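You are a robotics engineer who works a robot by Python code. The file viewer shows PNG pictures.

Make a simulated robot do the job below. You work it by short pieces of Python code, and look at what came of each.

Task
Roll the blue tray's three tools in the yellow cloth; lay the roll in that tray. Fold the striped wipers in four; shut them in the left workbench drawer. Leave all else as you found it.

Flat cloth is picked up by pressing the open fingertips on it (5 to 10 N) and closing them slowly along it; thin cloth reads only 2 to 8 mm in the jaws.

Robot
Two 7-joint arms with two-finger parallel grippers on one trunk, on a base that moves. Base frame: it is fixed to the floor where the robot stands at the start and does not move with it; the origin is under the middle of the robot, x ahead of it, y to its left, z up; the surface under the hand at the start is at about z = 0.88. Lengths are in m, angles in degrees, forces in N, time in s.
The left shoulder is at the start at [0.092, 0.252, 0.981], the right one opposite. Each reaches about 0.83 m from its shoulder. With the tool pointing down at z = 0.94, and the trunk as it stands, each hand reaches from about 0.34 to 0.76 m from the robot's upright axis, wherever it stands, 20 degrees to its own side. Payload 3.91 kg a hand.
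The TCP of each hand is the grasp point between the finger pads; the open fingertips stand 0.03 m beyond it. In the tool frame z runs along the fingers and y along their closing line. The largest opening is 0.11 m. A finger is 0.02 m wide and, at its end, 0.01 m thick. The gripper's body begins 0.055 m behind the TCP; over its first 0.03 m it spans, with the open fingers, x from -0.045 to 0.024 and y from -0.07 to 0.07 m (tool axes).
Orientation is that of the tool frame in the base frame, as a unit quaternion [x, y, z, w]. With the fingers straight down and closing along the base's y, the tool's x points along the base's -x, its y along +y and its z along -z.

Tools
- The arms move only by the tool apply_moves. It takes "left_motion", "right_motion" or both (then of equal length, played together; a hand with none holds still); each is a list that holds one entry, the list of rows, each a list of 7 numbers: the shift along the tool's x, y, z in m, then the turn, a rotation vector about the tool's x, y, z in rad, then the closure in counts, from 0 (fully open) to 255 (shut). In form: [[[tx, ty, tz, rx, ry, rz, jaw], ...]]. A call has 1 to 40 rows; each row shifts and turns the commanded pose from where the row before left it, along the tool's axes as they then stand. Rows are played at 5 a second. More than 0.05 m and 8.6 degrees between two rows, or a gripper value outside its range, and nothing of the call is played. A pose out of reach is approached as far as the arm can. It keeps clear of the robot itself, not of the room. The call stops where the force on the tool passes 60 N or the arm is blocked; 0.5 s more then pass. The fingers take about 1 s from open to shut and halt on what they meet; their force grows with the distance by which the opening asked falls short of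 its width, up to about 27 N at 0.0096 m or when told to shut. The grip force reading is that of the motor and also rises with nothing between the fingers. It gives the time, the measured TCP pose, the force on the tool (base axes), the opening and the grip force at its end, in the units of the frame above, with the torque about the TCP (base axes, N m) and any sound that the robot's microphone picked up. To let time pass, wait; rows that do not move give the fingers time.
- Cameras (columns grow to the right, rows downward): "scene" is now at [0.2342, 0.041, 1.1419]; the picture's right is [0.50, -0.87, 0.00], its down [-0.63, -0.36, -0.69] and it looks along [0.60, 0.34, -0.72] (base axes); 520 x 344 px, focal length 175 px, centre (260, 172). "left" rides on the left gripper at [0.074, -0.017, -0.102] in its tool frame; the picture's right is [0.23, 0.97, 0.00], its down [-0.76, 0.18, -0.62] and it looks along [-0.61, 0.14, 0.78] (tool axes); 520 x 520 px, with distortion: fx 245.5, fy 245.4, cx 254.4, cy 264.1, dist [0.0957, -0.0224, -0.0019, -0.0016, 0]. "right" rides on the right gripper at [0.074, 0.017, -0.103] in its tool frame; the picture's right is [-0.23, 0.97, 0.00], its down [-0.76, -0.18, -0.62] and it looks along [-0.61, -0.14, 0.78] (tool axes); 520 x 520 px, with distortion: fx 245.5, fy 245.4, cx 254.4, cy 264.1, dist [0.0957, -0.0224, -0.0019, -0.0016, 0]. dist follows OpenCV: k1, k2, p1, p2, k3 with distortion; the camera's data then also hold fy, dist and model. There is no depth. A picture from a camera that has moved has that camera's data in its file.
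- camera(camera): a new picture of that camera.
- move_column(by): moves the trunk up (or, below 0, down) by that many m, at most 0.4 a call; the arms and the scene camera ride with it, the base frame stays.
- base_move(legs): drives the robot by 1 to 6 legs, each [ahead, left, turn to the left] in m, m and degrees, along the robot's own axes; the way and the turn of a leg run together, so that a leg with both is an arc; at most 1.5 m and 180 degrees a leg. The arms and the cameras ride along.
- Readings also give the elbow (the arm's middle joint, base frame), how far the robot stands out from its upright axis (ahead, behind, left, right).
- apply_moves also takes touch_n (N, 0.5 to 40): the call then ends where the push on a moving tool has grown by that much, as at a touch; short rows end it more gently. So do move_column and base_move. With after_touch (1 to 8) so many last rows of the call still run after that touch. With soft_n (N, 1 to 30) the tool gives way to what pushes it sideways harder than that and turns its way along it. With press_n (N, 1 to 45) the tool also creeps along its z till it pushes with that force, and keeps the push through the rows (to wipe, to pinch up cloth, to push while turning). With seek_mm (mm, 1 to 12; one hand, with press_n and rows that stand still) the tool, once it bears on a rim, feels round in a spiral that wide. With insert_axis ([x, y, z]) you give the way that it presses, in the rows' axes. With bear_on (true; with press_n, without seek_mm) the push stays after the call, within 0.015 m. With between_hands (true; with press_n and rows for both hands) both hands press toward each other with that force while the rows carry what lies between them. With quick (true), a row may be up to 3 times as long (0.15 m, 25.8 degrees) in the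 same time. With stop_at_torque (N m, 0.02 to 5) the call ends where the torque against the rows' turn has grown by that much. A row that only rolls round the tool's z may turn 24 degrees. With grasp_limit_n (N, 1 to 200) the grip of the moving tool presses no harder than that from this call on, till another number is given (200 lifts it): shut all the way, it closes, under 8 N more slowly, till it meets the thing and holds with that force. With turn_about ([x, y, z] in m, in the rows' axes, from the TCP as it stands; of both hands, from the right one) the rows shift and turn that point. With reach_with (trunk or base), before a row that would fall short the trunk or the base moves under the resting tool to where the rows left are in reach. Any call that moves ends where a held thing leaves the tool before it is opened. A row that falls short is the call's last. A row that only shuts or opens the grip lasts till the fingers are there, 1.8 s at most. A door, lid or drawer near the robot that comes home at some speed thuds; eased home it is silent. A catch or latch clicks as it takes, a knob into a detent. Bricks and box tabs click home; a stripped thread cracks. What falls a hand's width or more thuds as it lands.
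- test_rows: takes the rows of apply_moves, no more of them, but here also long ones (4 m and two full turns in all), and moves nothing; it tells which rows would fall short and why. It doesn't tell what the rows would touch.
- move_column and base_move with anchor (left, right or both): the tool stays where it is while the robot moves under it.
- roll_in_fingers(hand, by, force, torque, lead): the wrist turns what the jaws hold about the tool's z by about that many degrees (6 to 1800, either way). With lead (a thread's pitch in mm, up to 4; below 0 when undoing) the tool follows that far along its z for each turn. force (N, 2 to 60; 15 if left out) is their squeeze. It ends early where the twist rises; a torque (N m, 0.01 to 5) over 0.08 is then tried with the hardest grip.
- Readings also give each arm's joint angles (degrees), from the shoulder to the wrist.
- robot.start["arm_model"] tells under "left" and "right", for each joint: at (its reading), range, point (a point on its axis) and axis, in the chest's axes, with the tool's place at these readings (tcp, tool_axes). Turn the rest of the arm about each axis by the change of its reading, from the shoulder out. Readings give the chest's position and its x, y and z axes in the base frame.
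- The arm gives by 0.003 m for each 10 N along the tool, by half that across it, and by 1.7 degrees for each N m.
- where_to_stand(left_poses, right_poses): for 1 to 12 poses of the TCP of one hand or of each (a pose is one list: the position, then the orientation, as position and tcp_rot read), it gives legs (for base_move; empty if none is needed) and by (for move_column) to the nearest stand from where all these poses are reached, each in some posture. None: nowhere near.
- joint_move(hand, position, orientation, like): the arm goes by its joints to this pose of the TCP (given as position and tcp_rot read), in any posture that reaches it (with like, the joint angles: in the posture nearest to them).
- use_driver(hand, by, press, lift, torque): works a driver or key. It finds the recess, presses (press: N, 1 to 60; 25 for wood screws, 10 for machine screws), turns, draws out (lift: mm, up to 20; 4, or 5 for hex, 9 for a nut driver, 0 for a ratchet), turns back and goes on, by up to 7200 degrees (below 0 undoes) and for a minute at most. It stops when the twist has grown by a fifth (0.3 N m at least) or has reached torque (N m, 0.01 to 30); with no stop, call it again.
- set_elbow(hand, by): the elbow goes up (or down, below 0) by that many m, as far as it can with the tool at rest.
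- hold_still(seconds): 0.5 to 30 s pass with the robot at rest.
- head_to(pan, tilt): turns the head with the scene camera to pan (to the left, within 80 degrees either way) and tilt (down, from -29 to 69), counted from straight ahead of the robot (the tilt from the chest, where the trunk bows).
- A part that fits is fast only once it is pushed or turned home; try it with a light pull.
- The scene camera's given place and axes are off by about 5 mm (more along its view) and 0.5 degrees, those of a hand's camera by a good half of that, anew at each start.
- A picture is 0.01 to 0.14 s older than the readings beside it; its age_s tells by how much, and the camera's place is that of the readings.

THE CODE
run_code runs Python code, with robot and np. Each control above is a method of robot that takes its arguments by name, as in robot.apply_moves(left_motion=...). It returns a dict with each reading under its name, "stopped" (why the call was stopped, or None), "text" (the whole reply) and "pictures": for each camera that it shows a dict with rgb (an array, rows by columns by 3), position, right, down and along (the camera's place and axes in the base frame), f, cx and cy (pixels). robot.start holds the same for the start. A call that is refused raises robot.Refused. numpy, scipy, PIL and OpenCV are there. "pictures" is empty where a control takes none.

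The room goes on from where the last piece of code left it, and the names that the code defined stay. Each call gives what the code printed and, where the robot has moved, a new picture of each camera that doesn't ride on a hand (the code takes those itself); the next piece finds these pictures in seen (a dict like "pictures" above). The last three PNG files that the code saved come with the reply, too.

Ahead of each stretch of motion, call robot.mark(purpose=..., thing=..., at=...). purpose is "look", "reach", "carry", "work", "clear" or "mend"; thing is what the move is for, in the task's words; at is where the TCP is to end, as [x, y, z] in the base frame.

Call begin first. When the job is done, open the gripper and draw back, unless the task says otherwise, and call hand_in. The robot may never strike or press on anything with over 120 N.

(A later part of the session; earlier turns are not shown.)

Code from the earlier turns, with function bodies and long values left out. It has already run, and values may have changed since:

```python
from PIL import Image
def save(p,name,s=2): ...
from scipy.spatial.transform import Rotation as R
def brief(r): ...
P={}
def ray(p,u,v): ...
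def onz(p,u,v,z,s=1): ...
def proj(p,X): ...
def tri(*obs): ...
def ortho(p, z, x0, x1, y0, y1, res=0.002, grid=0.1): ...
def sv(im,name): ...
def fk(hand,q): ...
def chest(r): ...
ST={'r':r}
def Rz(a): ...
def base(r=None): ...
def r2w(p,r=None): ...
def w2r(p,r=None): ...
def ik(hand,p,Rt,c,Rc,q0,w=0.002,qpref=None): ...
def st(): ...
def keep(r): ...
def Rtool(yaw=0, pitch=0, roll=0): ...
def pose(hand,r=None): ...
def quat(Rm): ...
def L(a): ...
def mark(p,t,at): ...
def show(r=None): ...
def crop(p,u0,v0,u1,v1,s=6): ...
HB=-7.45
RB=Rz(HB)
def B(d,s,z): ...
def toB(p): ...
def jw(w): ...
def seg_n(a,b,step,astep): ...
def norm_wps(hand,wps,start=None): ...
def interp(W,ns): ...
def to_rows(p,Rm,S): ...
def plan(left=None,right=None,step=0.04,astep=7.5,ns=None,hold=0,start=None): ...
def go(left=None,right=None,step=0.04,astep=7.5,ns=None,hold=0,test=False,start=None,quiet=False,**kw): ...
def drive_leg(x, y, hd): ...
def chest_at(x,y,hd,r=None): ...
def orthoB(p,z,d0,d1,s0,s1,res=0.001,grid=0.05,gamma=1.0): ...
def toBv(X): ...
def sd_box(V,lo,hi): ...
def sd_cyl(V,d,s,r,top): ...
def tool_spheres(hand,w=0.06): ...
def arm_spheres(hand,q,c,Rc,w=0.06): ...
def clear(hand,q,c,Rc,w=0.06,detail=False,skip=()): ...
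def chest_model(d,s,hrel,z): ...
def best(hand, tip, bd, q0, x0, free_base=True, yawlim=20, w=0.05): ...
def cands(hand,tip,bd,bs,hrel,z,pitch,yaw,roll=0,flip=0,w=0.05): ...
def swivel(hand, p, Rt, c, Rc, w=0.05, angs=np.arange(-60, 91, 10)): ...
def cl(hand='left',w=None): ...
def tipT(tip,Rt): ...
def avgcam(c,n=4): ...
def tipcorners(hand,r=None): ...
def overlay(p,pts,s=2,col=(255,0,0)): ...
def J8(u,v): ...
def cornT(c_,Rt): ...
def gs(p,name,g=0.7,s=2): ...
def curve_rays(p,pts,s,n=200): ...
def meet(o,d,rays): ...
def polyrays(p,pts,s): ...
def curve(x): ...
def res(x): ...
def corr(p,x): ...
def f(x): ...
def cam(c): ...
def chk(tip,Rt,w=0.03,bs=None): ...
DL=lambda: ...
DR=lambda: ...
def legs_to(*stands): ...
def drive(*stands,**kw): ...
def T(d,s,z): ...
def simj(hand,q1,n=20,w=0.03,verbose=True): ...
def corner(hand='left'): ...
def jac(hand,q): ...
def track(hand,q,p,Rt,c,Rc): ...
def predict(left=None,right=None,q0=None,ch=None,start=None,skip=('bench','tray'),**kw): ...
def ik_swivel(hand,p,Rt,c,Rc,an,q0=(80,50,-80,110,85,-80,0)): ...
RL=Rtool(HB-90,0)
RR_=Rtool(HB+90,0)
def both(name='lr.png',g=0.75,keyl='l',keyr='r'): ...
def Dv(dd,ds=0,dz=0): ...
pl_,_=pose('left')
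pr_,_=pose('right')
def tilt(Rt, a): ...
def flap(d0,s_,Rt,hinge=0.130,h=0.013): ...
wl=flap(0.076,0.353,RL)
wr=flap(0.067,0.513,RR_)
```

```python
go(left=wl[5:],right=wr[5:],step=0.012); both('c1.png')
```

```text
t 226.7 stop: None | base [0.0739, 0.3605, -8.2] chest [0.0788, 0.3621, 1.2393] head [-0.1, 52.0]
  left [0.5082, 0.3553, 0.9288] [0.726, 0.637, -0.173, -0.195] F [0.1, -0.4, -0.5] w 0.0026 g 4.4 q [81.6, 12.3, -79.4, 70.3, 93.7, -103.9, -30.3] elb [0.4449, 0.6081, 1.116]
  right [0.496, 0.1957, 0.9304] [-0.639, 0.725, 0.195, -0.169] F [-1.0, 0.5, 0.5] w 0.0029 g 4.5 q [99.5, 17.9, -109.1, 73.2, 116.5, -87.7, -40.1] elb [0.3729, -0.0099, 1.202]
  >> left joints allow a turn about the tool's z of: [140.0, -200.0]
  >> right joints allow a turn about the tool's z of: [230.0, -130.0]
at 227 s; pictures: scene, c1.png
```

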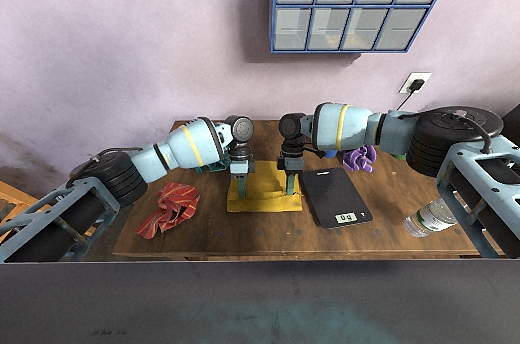

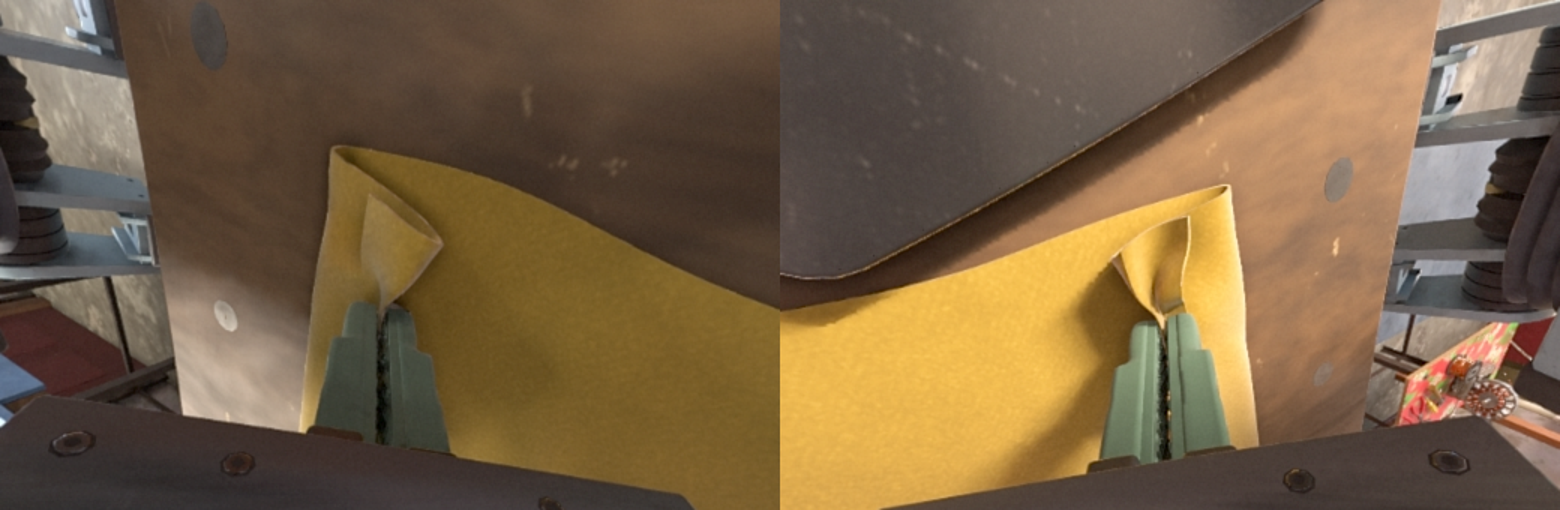

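```python
mark('reach','yellow cloth, far edge',T(0.32,0.352,0.881))
def tp(d_,s_,z,Rt,t=0): return (tipT(B(d_,s_,z),tilt(Rt,t)),tilt(Rt,t))
wl=[tp(0.175,0.353,0.904,RL,30)+(jw(0.018),),tp(0.205,0.353,0.906,RL,20),tp(0.26,0.34,0.96,RL,0)+(jw(0.035),)]
wr=[tp(0.184,0.513,0.905,RR_,30)+(jw(0.018),),tp(0.214,0.513,0.907,RR_,20),tp(0.26,0.53,0.96,RR_,0)+(jw(0.035),)]
go(left=wl,right=wr,ns=[3,3,4]); both('c1.png')
P['X']=avgcam('scene'); sv(crop(P['X'],190,130,340,240,9),'a.png')
sv(np.hstack([orthoB(P['l'],0.881,0.05,0.40,0.26,0.6,0.0005,grid=0.02),orthoB(P['r'],0.881,0.05,0.40,0.26,0.6,0.0005,grid=0.02)]),'top.png')
```

```text
t 229.2 stop: None | base [0.0738, 0.3605, -8.2] chest [0.0788, 0.3621, 1.2389] head [-0.1, 52.0]
  left [0.5854, 0.3592, 0.9897] [0.751, 0.66, 0.002, 0.001] F [-0.2, 0.2, 0.0] w 0.0345 g 0.1 q [90.9, 18.3, -80.8, 83.0, 77.2, -93.6, -26.1] elb [0.4589, 0.64, 1.1671]
  right [0.5608, 0.1706, 0.9895] [-0.659, 0.752, 0.0, -0.004] F [0.1, -0.3, 0.2] w 0.0348 g 0.0 q [111.1, 24.3, -110.6, 87.0, 98.2, -73.5, -30.3] elb [0.3581, -0.044, 1.265]
  >> left joints allow a turn about the tool's z of: [140.0, -210.0]
  >> right joints allow a turn about the tool's z of: [210.0, -140.0]
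at 229 s; pictures: scene, c1.png, a.png, top.png
```

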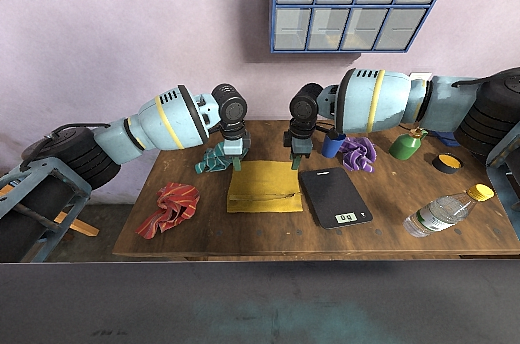

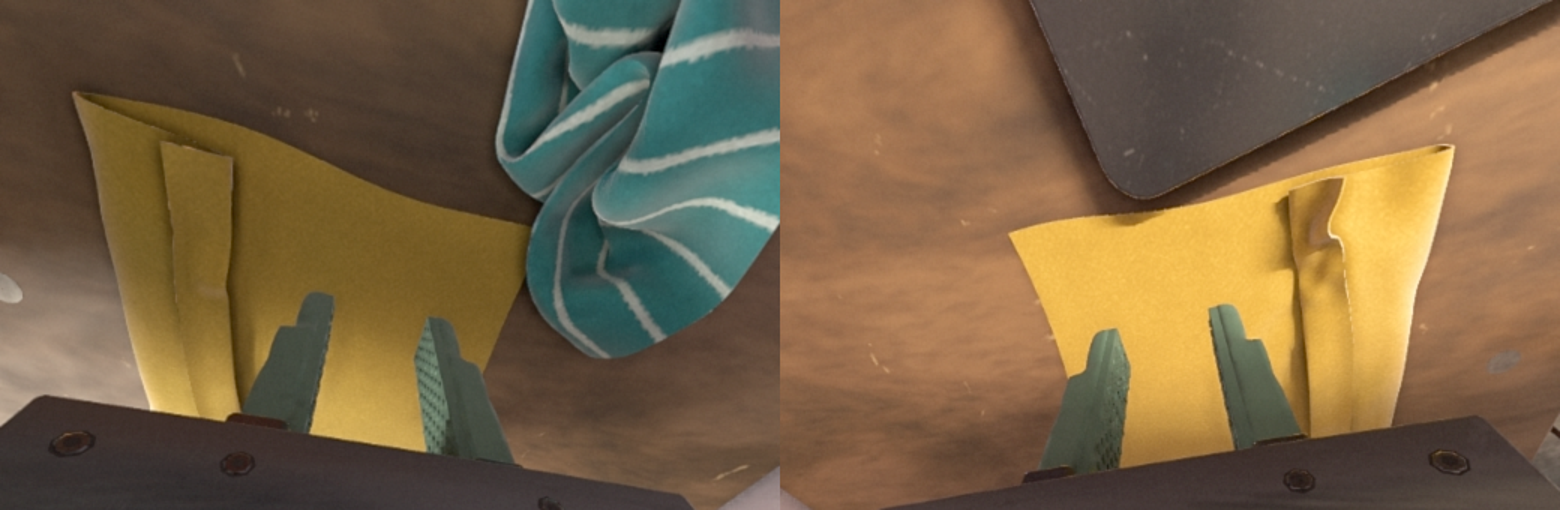

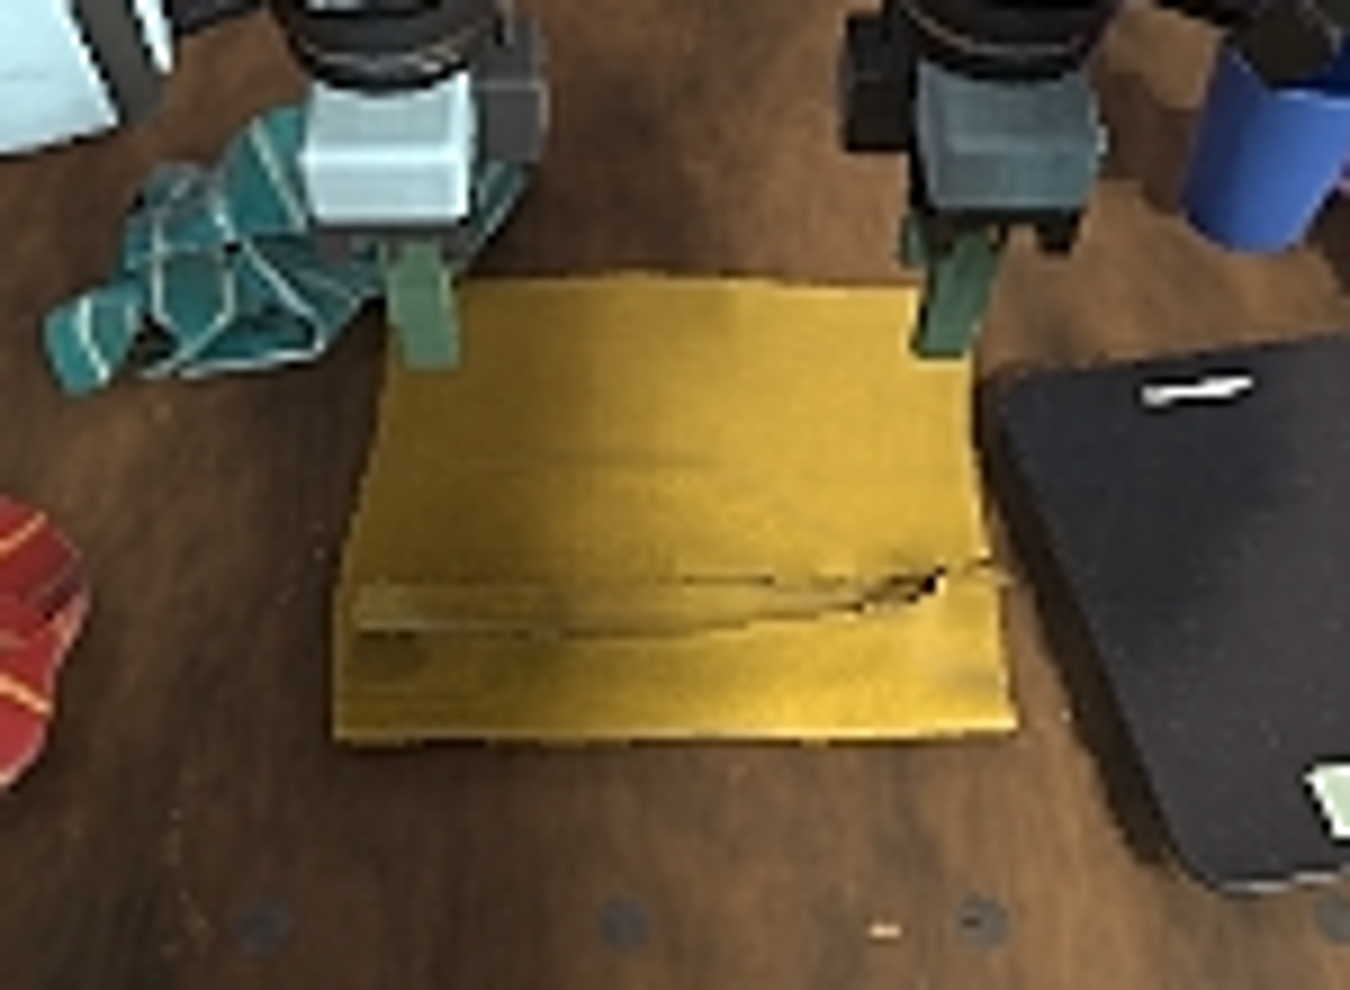

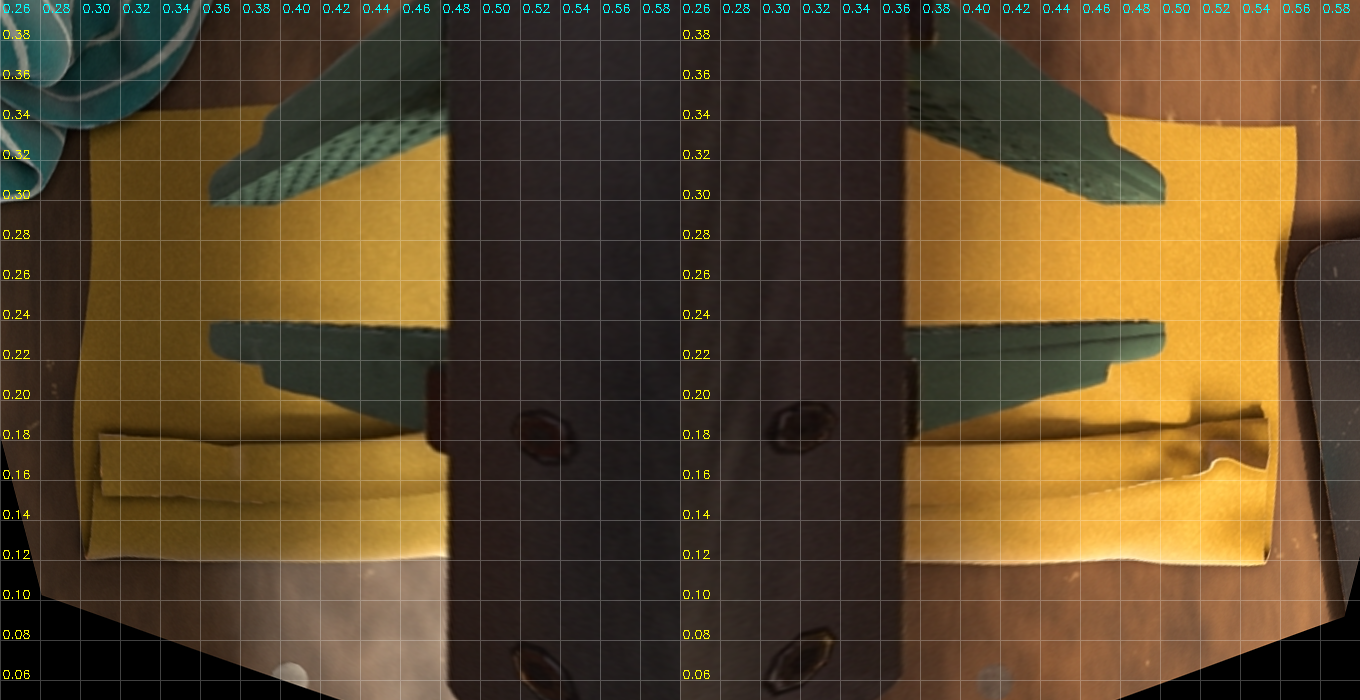

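```python
wl=[tp(0.327,0.36,0.905,RL)+(jw(0.022),),tp(0.327,0.36,0.888,RL)]
wr=[tp(0.320,0.514,0.905,RR_)+(jw(0.022),),tp(0.320,0.514,0.888,RR_)]
o_=predict(left=wl,right=wr)
go(left=wl,right=wr,step=0.025); cl(); cl('right'); both()
```

```text
pred left q [ 88.   5. -83.  53.  74. -85. -42.] elb [0.101 0.153 1.146] clear (0.118, {}) err 0.0001 limit (24, 6) minj6 85
  pred right q [ 101.   14. -111.   63.   98.  -70.  -42.] elb [0.103 0.708 1.21 ] clear (0.06, {'cup': (0.06, 14)}) err 0.0 limit (36, 3) minj6 70
t 230.7 stop: None | base [0.0738, 0.3605, -8.2] chest [0.0787, 0.362, 1.2389] head [-0.1, 52.0]
  left [0.6491, 0.3297, 0.9179] [0.752, 0.659, 0.001, -0.002] F [-0.1, 0.3, 0.0] w 0.0224 g 0.0 q [87.3, 5.0, -82.5, 52.6, 73.3, -85.0, -42.2] elb [0.4519, 0.563, 1.1442]
  right [0.6227, 0.1772, 0.9186] [-0.66, 0.751, -0.002, 0.003] F [-0.1, 0.1, 0.0] w 0.0218 g 0.1 q [101.3, 14.0, -110.7, 63.4, 97.5, -69.6, -42.1] elb [0.3819, 0.0109, 1.21]
  >> left joints allow a turn about the tool's z of: [130.0, -220.0]
  >> right joints allow a turn about the tool's z of: [220.0, -130.0]
  TCP [0.3265 0.36   0.9179] elb [0.1007 0.1542 1.1442] base [-0.2479  0.4041  0.    ] -0.7 {'bench': (0.041, 18)}
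  TCP [0.3201 0.5146 0.9186] elb [0.1029 0.7108 1.21  ] base [-0.2479  0.4041  0.    ] -0.7 {'cup': (0.06, 14), 'bench': (0.042, 18)}
at 231 s; pictures: scene, lr.png
```

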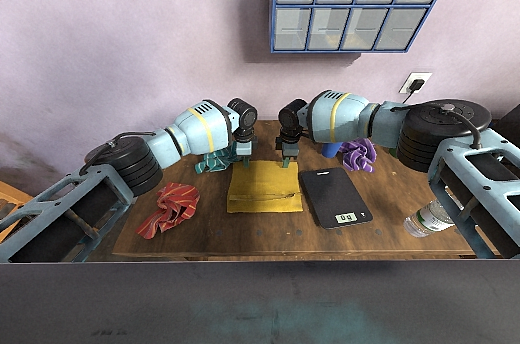

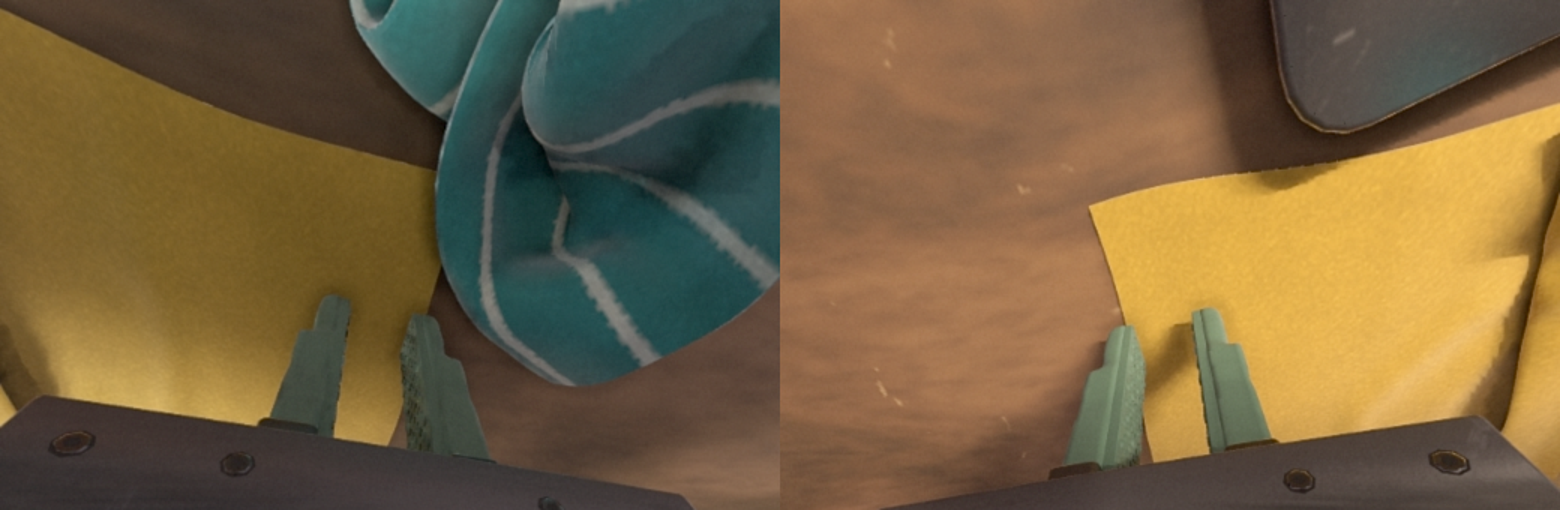

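```python
mark('work','yellow cloth, far edge',T(0.317,0.36,0.881))
pl_,_=pose('left'); pr_,_=pose('right')
go(left=[(pl_,None),(pl_+Dv(-0.010),None,255)],right=[(pr_+Dv(-0.001),None),(pr_+Dv(-0.011),None,255)],ns=[6,6],hold=3,press_n=7); cl(); cl('right')
both()
```

```text
t 234.0 stop: None | base [0.0738, 0.3605, -8.2] chest [0.0781, 0.3619, 1.239] head [-0.1, 52.0]
  left [0.6396, 0.3299, 0.9086] [0.752, 0.659, 0.0, 0.0] F [1.2, 0.0, 6.9] w 0.0024 g 10.3 q [86.0, 6.1, -82.5, 55.5, 72.4, -84.6, -40.5] elb [0.45, 0.57, 1.136]
  right [0.6123, 0.1793, 0.9099] [-0.659, 0.752, -0.002, 0.005] F [1.5, 0.3, 8.1] w 0.002 g 26.9 q [100.6, 15.2, -110.8, 66.4, 95.9, -68.5, -39.7] elb [0.379, 0.005, 1.206]
  >> left joints allow a turn about the tool's z of: [130.0, -220.0]
  >> right joints allow a turn about the tool's z of: [210.0, -130.0]
  !! left off by [ 0.0004 -0.0011 -0.0093]
  !! right off by [ 0.0005  0.0007 -0.0087]
  TCP [0.3171 0.361  0.9086] elb [0.098  0.1475 1.136 ] base [-0.2479  0.4041  0.    ] -0.7 {'bench': (0.032, 16)}
  TCP [0.3095 0.5139 0.9099] elb [0.1008 0.717  1.206 ] base [-0.2479  0.4041  0.    ] -0.7 {'bench': (0.032, 18)}
at 234 s; pictures: scene, lr.png
```

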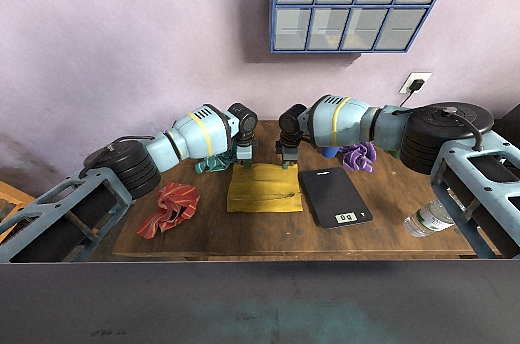

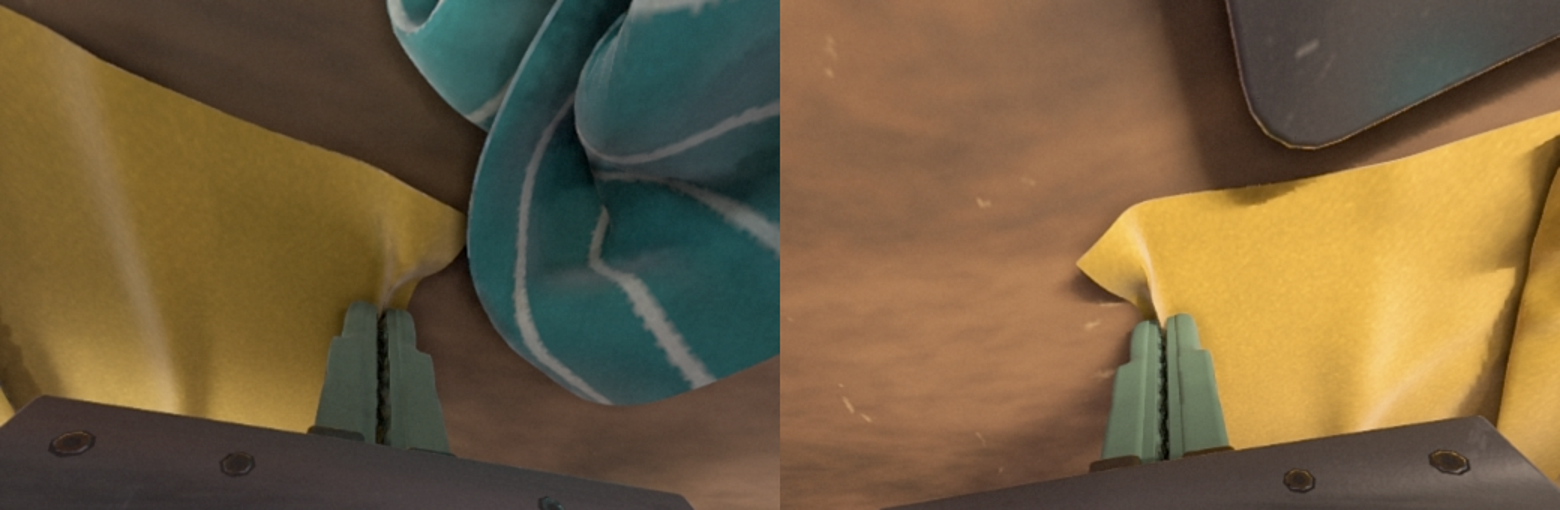

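```python
path=[(0.305,0.91),(0.25,0.97),(0.19,1.0),(0.13,0.99),(0.08,0.95),(0.05,0.905)]
wl=[tp(d_,0.358,z,RL) for d_,z in path]; wr=[tp(d_-0.002,0.514,z,RR_) for d_,z in path]
o_=predict(left=wl,right=wr)
mark('work','yellow cloth, second turn over the tools',wl[-1][0])
go(left=wl[:3],right=wr[:3],step=0.018,quiet=True); both('c1.png'); print(ST['r']['left_gripper_width'],ST['r']['right_gripper_width'])
go(left=wl[3:],right=wr[3:],step=0.018); both(); cl('right')
```

```text
pred left q [ 79.  23. -87. 123.  67. -96.   9.] elb [0.069 0.051 1.103] clear (0.133, {}) err 0.0 limit (14, 6) minj6 88
  pred right q [ 109.   29. -118.  130.   77.  -67.   12.] elb [0.076 0.795 1.249] clear (0.08, {}) err 0.0 limit (14, 4) minj6 67
0.0024 0.002
t 240.5 stop: None | base [0.0738, 0.3605, -8.2] chest [0.0782, 0.362, 1.2397] head [-0.1, 52.0]
  left [0.3754, 0.3674, 0.9345] [0.752, 0.659, 0.002, 0.0] F [-0.3, -1.8, 0.2] w 0.0024 g 10.5 q [78.2, 22.8, -86.8, 122.7, 66.6, -96.8, 8.3] elb [0.432, 0.6692, 1.101]
  right [0.353, 0.2132, 0.9354] [-0.662, 0.75, -0.002, -0.001] F [0.3, 1.9, 0.1] w 0.002 g 27.0 q [108.4, 29.1, -117.7, 129.7, 76.5, -68.1, 11.3] elb [0.3439, -0.07, 1.247]
  >> left joints allow a turn about the tool's z of: [190.0, -170.0]
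  >> right joints allow a turn about the tool's z of: [170.0, -190.0]
  TCP [0.048  0.5139 0.9354] elb [0.0757 0.7959 1.247 ] base [-0.2479  0.4041  0.    ] -0.7 {'bench': (0.058, 18)}
at 241 s; pictures: scene, c1.png, lr.png
```

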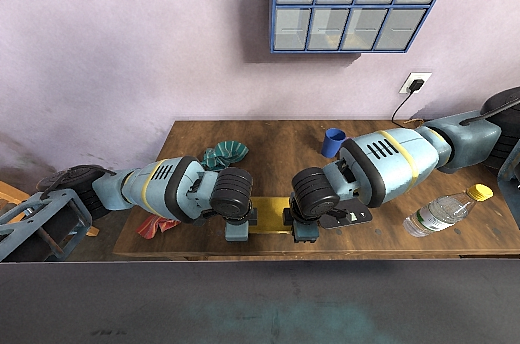

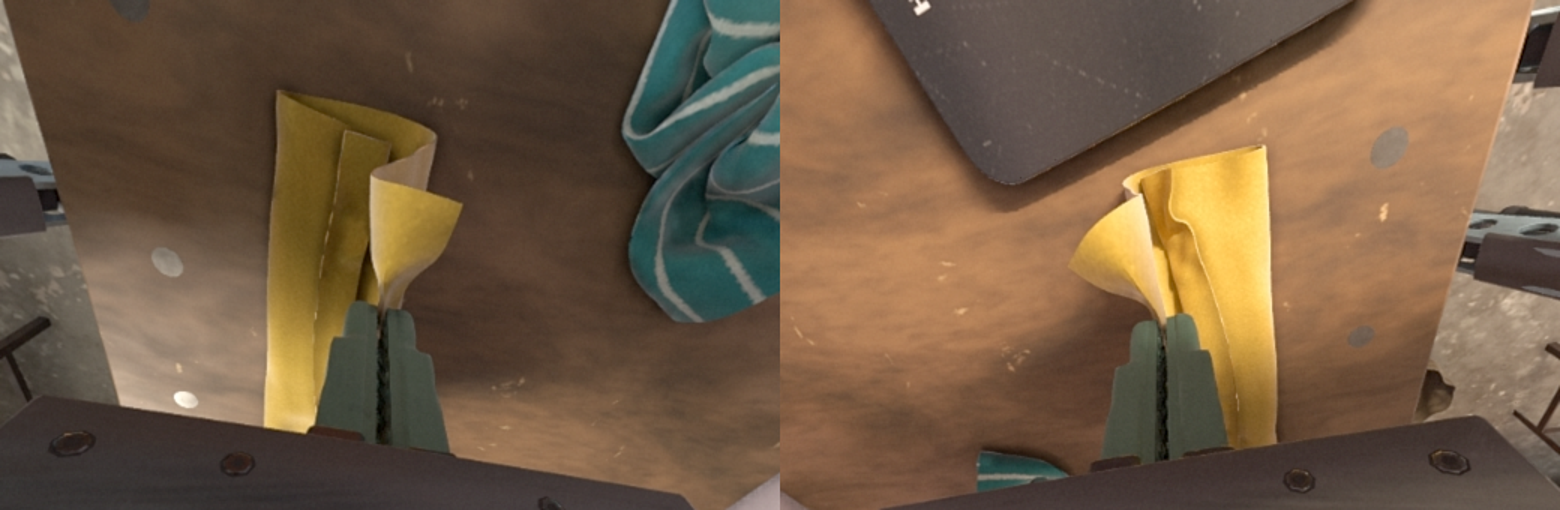

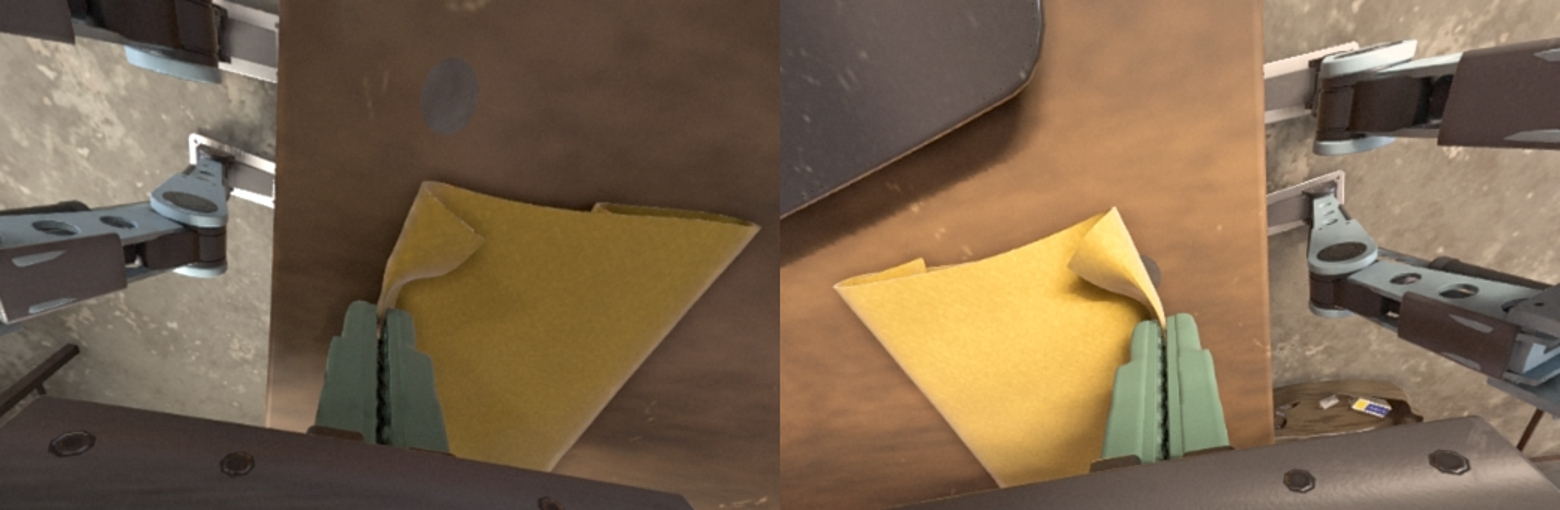

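```python
mark('clear','yellow cloth',T(0.07,0.6,1.1))
wl=[tp(0.052,0.359,0.886,RL),tp(0.047,0.359,0.886,RL)+(jw(0.016),),tp(0.025,0.355,0.90,RL),tp(0.09,0.27,1.0,RL)+(jw(0.075),)]
wr=[tp(0.050,0.513,0.887,RR_),tp(0.045,0.513,0.887,RR_)+(jw(0.016),),tp(0.023,0.517,0.90,RR_),tp(0.07,0.62,1.12,RR_)]
o_=predict(left=wl,right=wr)
go(left=wl,right=wr,ns=[2,3,2,None]); both('c1.png'); cl('right')
P['X']=avgcam('scene'); sv(crop(P['X'],190,160,340,260,9),'a.png')
sv(np.hstack([orthoB(P['l'],0.885,-0.02,0.25,0.26,0.6,0.0005,grid=0.02),orthoB(P['r'],0.885,-0.02,0.25,0.26,0.6,0.0005,grid=0.02)]),'top.png')
```

```text
pred left q [  87.   38.  -75.  128.   83. -101.   -2.] elb [ 0.05  -0.031  1.164] clear (0.33, {}) err 0.0 limit (14, 6) minj6 95
  pred right q [ 136.   54. -105.  132.  112.  -87.  -16.] elb [-0.04   0.908  1.346] clear (0.067, {}) err 0.0 limit (6, 4) minj6 67
t 243.8 stop: None | base [0.0738, 0.3605, -8.2] chest [0.0785, 0.362, 1.2392] head [-0.1, 52.0]
  left [0.4262, 0.4503, 1.0298] [0.75, 0.662, 0.0, -0.004] F [-0.3, 0.0, -0.2] w 0.0755 g 0.0 q [87.9, 38.3, -75.9, 128.0, 83.0, -101.1, -1.6] elb [0.4259, 0.7529, 1.166]
  right [0.3616, 0.1045, 1.1491] [-0.658, 0.753, 0.001, -0.001] F [-0.3, -0.1, 0.0] w 0.0156 g 0.1 q [135.3, 54.2, -104.0, 131.7, 111.9, -87.2, -15.6] elb [0.2151, -0.167, 1.343]
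  >> left joints allow a turn about the tool's z of: [170.0, -170.0]
  >> right joints allow a turn about the tool's z of: [200.0, -160.0]
  TCP [0.0707 0.6206 1.1491] elb [-0.0394  0.9088  1.343 ] base [-0.2479  0.4041  0.    ] -0.7 {}
at 244 s; pictures: scene, c1.png, a.png, top.png
```

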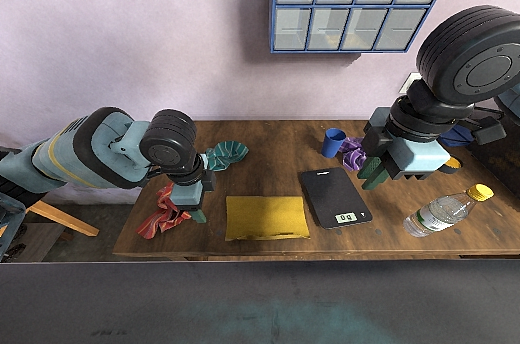

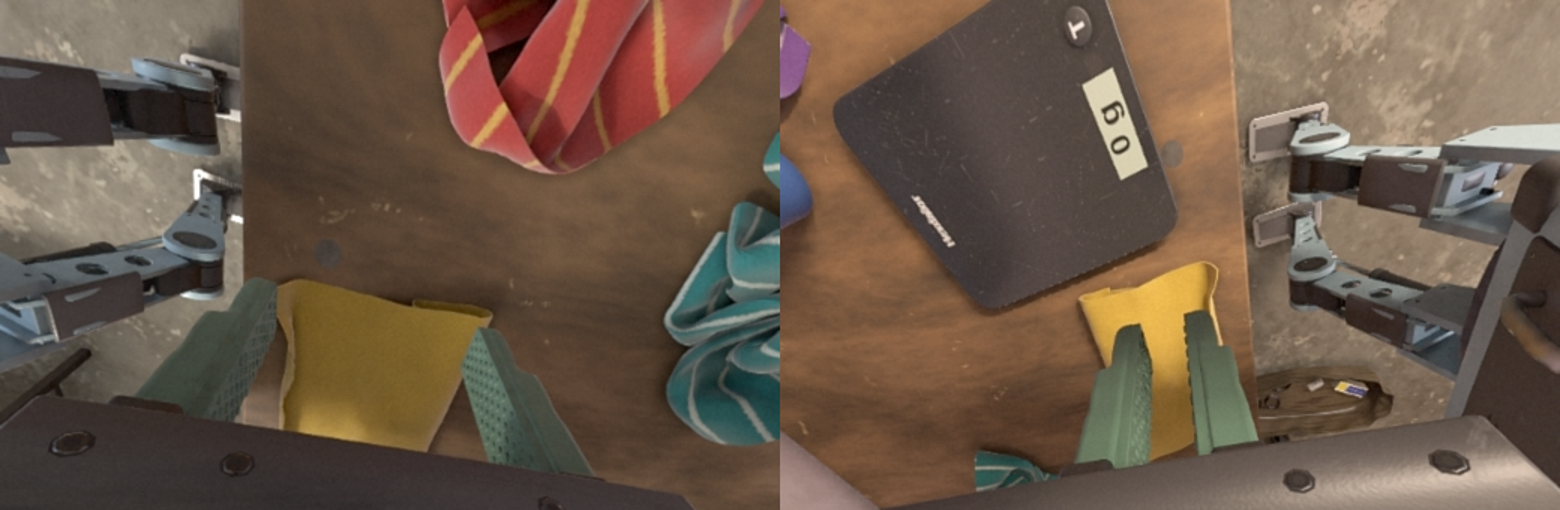

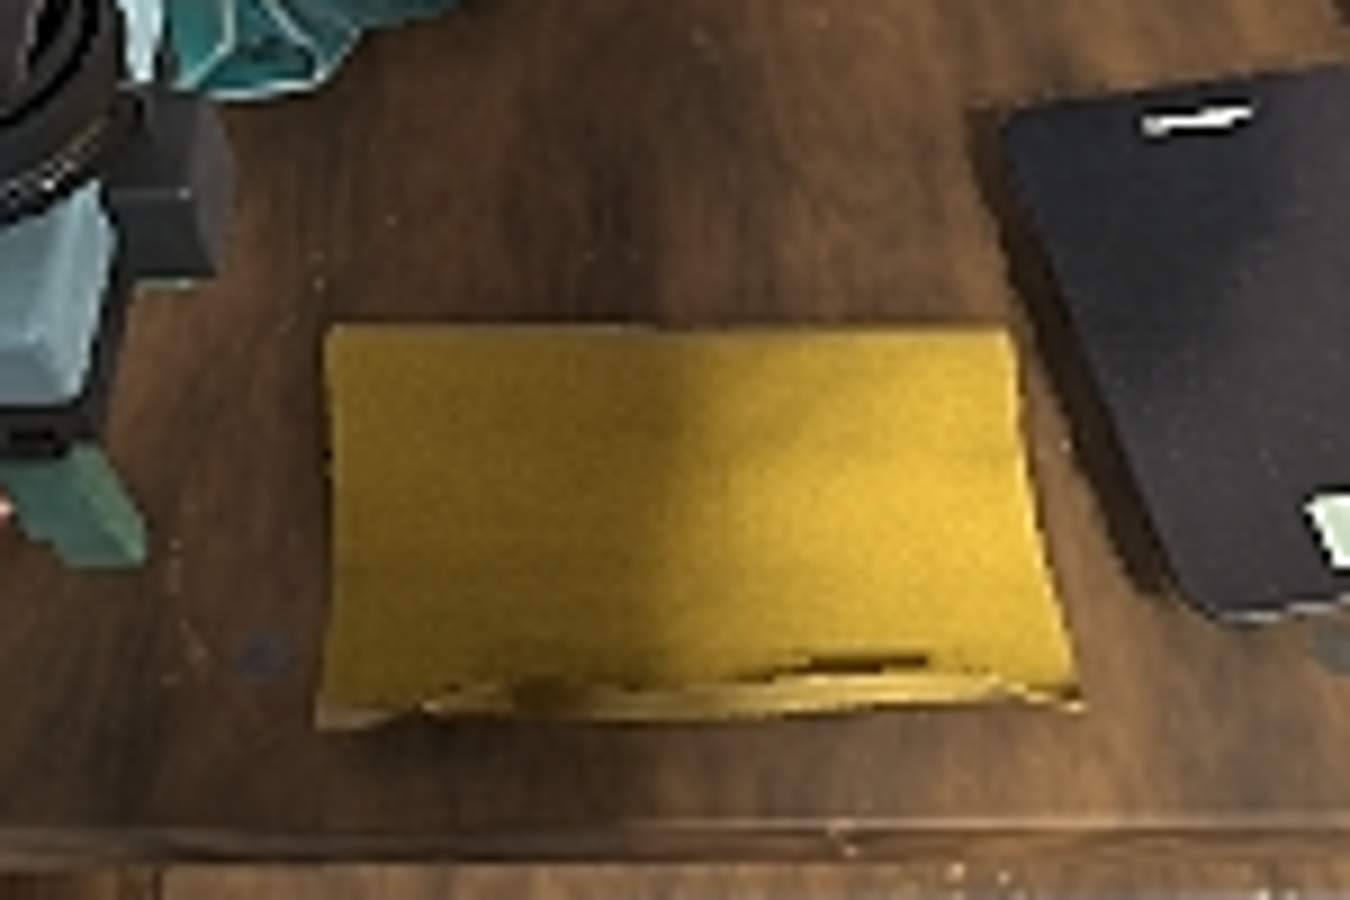

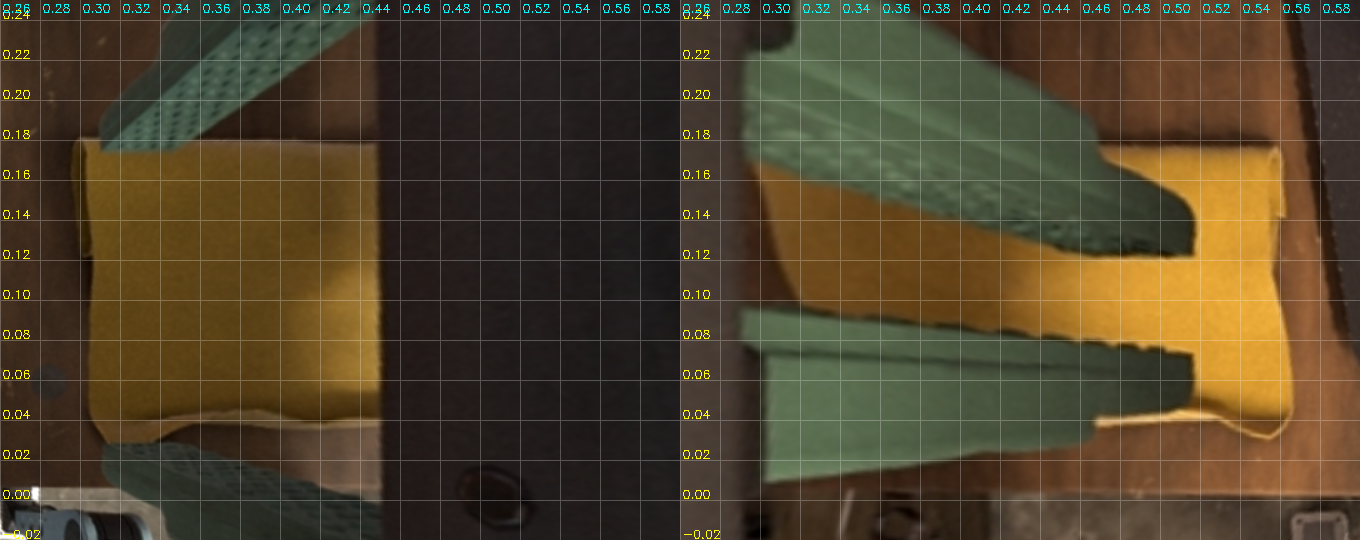

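```python
Rq=Rtool(HB-90,36)
wl=[(cornT(B(0.14,0.38,0.96),Rq),Rq),(cornT(B(0.15,0.403,0.91),Rq),Rq)]
o_=predict(left=wl)
mark('reach','the roll',cornT(B(0.15,0.405,0.883),Rq))
go(left=wl,quiet=True)
go(left=[(cornT(B(0.15,0.405,0.8825),Rq),Rq)],step=0.006,touch_n=2.5); print(corner()); cl()
P['l']=cam('left'); gs(P['l'],'left.png',0.8)
```

```text
pred left q [ 68.  32. -72. 110.  73. -63. -21.] elb [ 0.027 -0.     1.07 ] clear (0.286, {}) err 0.0 limit (18, 4) minj6 63
t 247.3 stop: None | base [0.0738, 0.3605, -8.2] chest [0.0785, 0.3622, 1.2391] head [-0.1, 52.0]
  left [0.4691, 0.3172, 0.913] [0.714, 0.628, -0.232, 0.205] F [-0.7, 0.5, -0.1] w 0.0755 g 0.0 q [65.7, 31.5, -73.3, 107.3, 71.3, -60.7, -22.6] elb [0.392, 0.7231, 1.0581]
  right [0.3612, 0.1047, 1.1491] [-0.658, 0.753, 0.001, -0.002] F [-0.5, 0.2, -0.1] w 0.0156 g 0.0 q [135.4, 54.2, -104.0, 131.9, 111.9, -87.3, -15.4] elb [0.2159, -0.167, 1.3429]
  >> left joints allow a turn about the tool's z of: [150.0, -230.0]
[0.1497 0.4053 0.8829]
  TCP [0.1497 0.3957 0.913 ] elb [0.0206 0.0033 1.0581] base [-0.2479  0.4041  0.    ] -0.7 {'bench': (0.032, 16)}
at 247 s; pictures: scene, left.png
```

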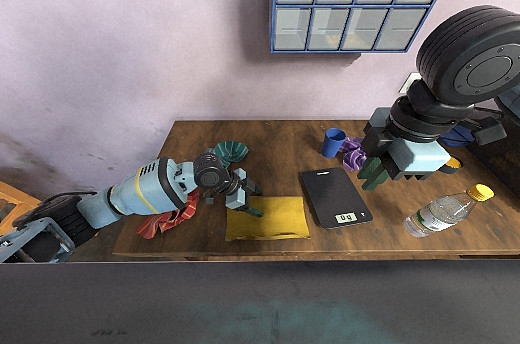

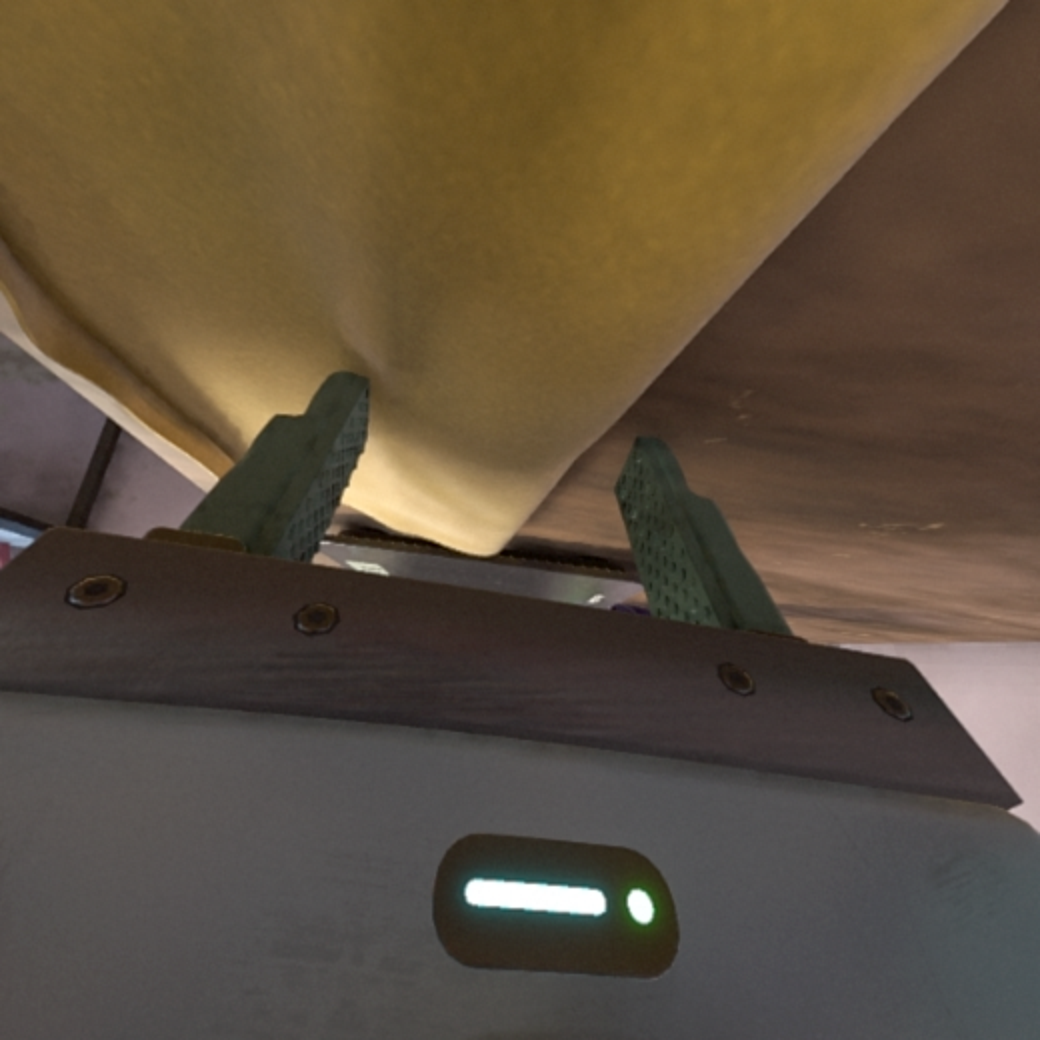

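```python
go(left=[(None,None,jw(0.03))],ns=[7],hold=3,grasp_limit_n=18)
P['l']=cam('left'); gs(P['l'],'c1.png',0.8); w0=ST['r']['left_gripper_width']
if w0>0.038:
    mark('carry','the roll',B(0.49,1.335,0.92))
    go(left=[(cornT(B(0.145,0.405,0.91),Rq),Rq),(cornT(B(0.12,0.405,1.0),Rq),Rq)],step=0.012)
    both(); P['X']=avgcam('scene'); sv(crop(P['X'],180,140,340,260,8),'a.png')
```

```text
t 250.1 stop: None | base [0.0738, 0.3605, -8.2] chest [0.0783, 0.3622, 1.2391] head [-0.1, 52.0]
  left [0.4693, 0.3175, 0.9142] [0.714, 0.627, -0.233, 0.207] F [-1.0, 0.9, 3.8] w 0.0425 g 16.1 q [65.7, 31.6, -73.1, 107.3, 71.5, -60.5, -22.8] elb [0.3919, 0.7239, 1.058]
  right [0.3609, 0.1046, 1.149] [-0.658, 0.753, 0.001, -0.002] F [-0.4, 0.2, -0.1] w 0.0156 g 0.0 q [135.4, 54.2, -104.0, 131.9, 111.8, -87.3, -15.4] elb [0.2159, -0.167, 1.3429]
  >> left joints allow a turn about the tool's z of: [150.0, -230.0]
t 251.1 stop: stopped in row 4 (left hand): the held thing left the tool; the commanded pose is now the measured one | base [0.0738, 0.3605, -8.2] chest [0.0785, 0.3622, 1.2391] head [-0.1, 52.0]
  left [0.4635, 0.3184, 0.9419] [0.715, 0.628, -0.228, 0.205] F [-0.5, 0.5, 0.0] w 0.0325 g 0.1 q [67.9, 32.1, -72.0, 111.1, 71.9, -63.7, -19.0] elb [0.3979, 0.726, 1.0681]
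  right [0.3611, 0.1046, 1.1492] [-0.658, 0.753, 0.001, -0.002] F [-0.3, 0.2, 0.1] w 0.0156 g 0.0 q [135.4, 54.2, -104.0, 131.9, 111.9, -87.3, -15.4] elb [0.2151, -0.1669, 1.3431]
  >> left joints allow a turn about the tool's z of: [160.0, -220.0]
  >> stopped in row 4 (left hand): the held thing left the tool; the commanded pose is now the measured one
  !! left off by [ 0.0238 -0.0029 -0.0882]
at 251 s; pictures: scene, c1.png, lr.png, a.png
```

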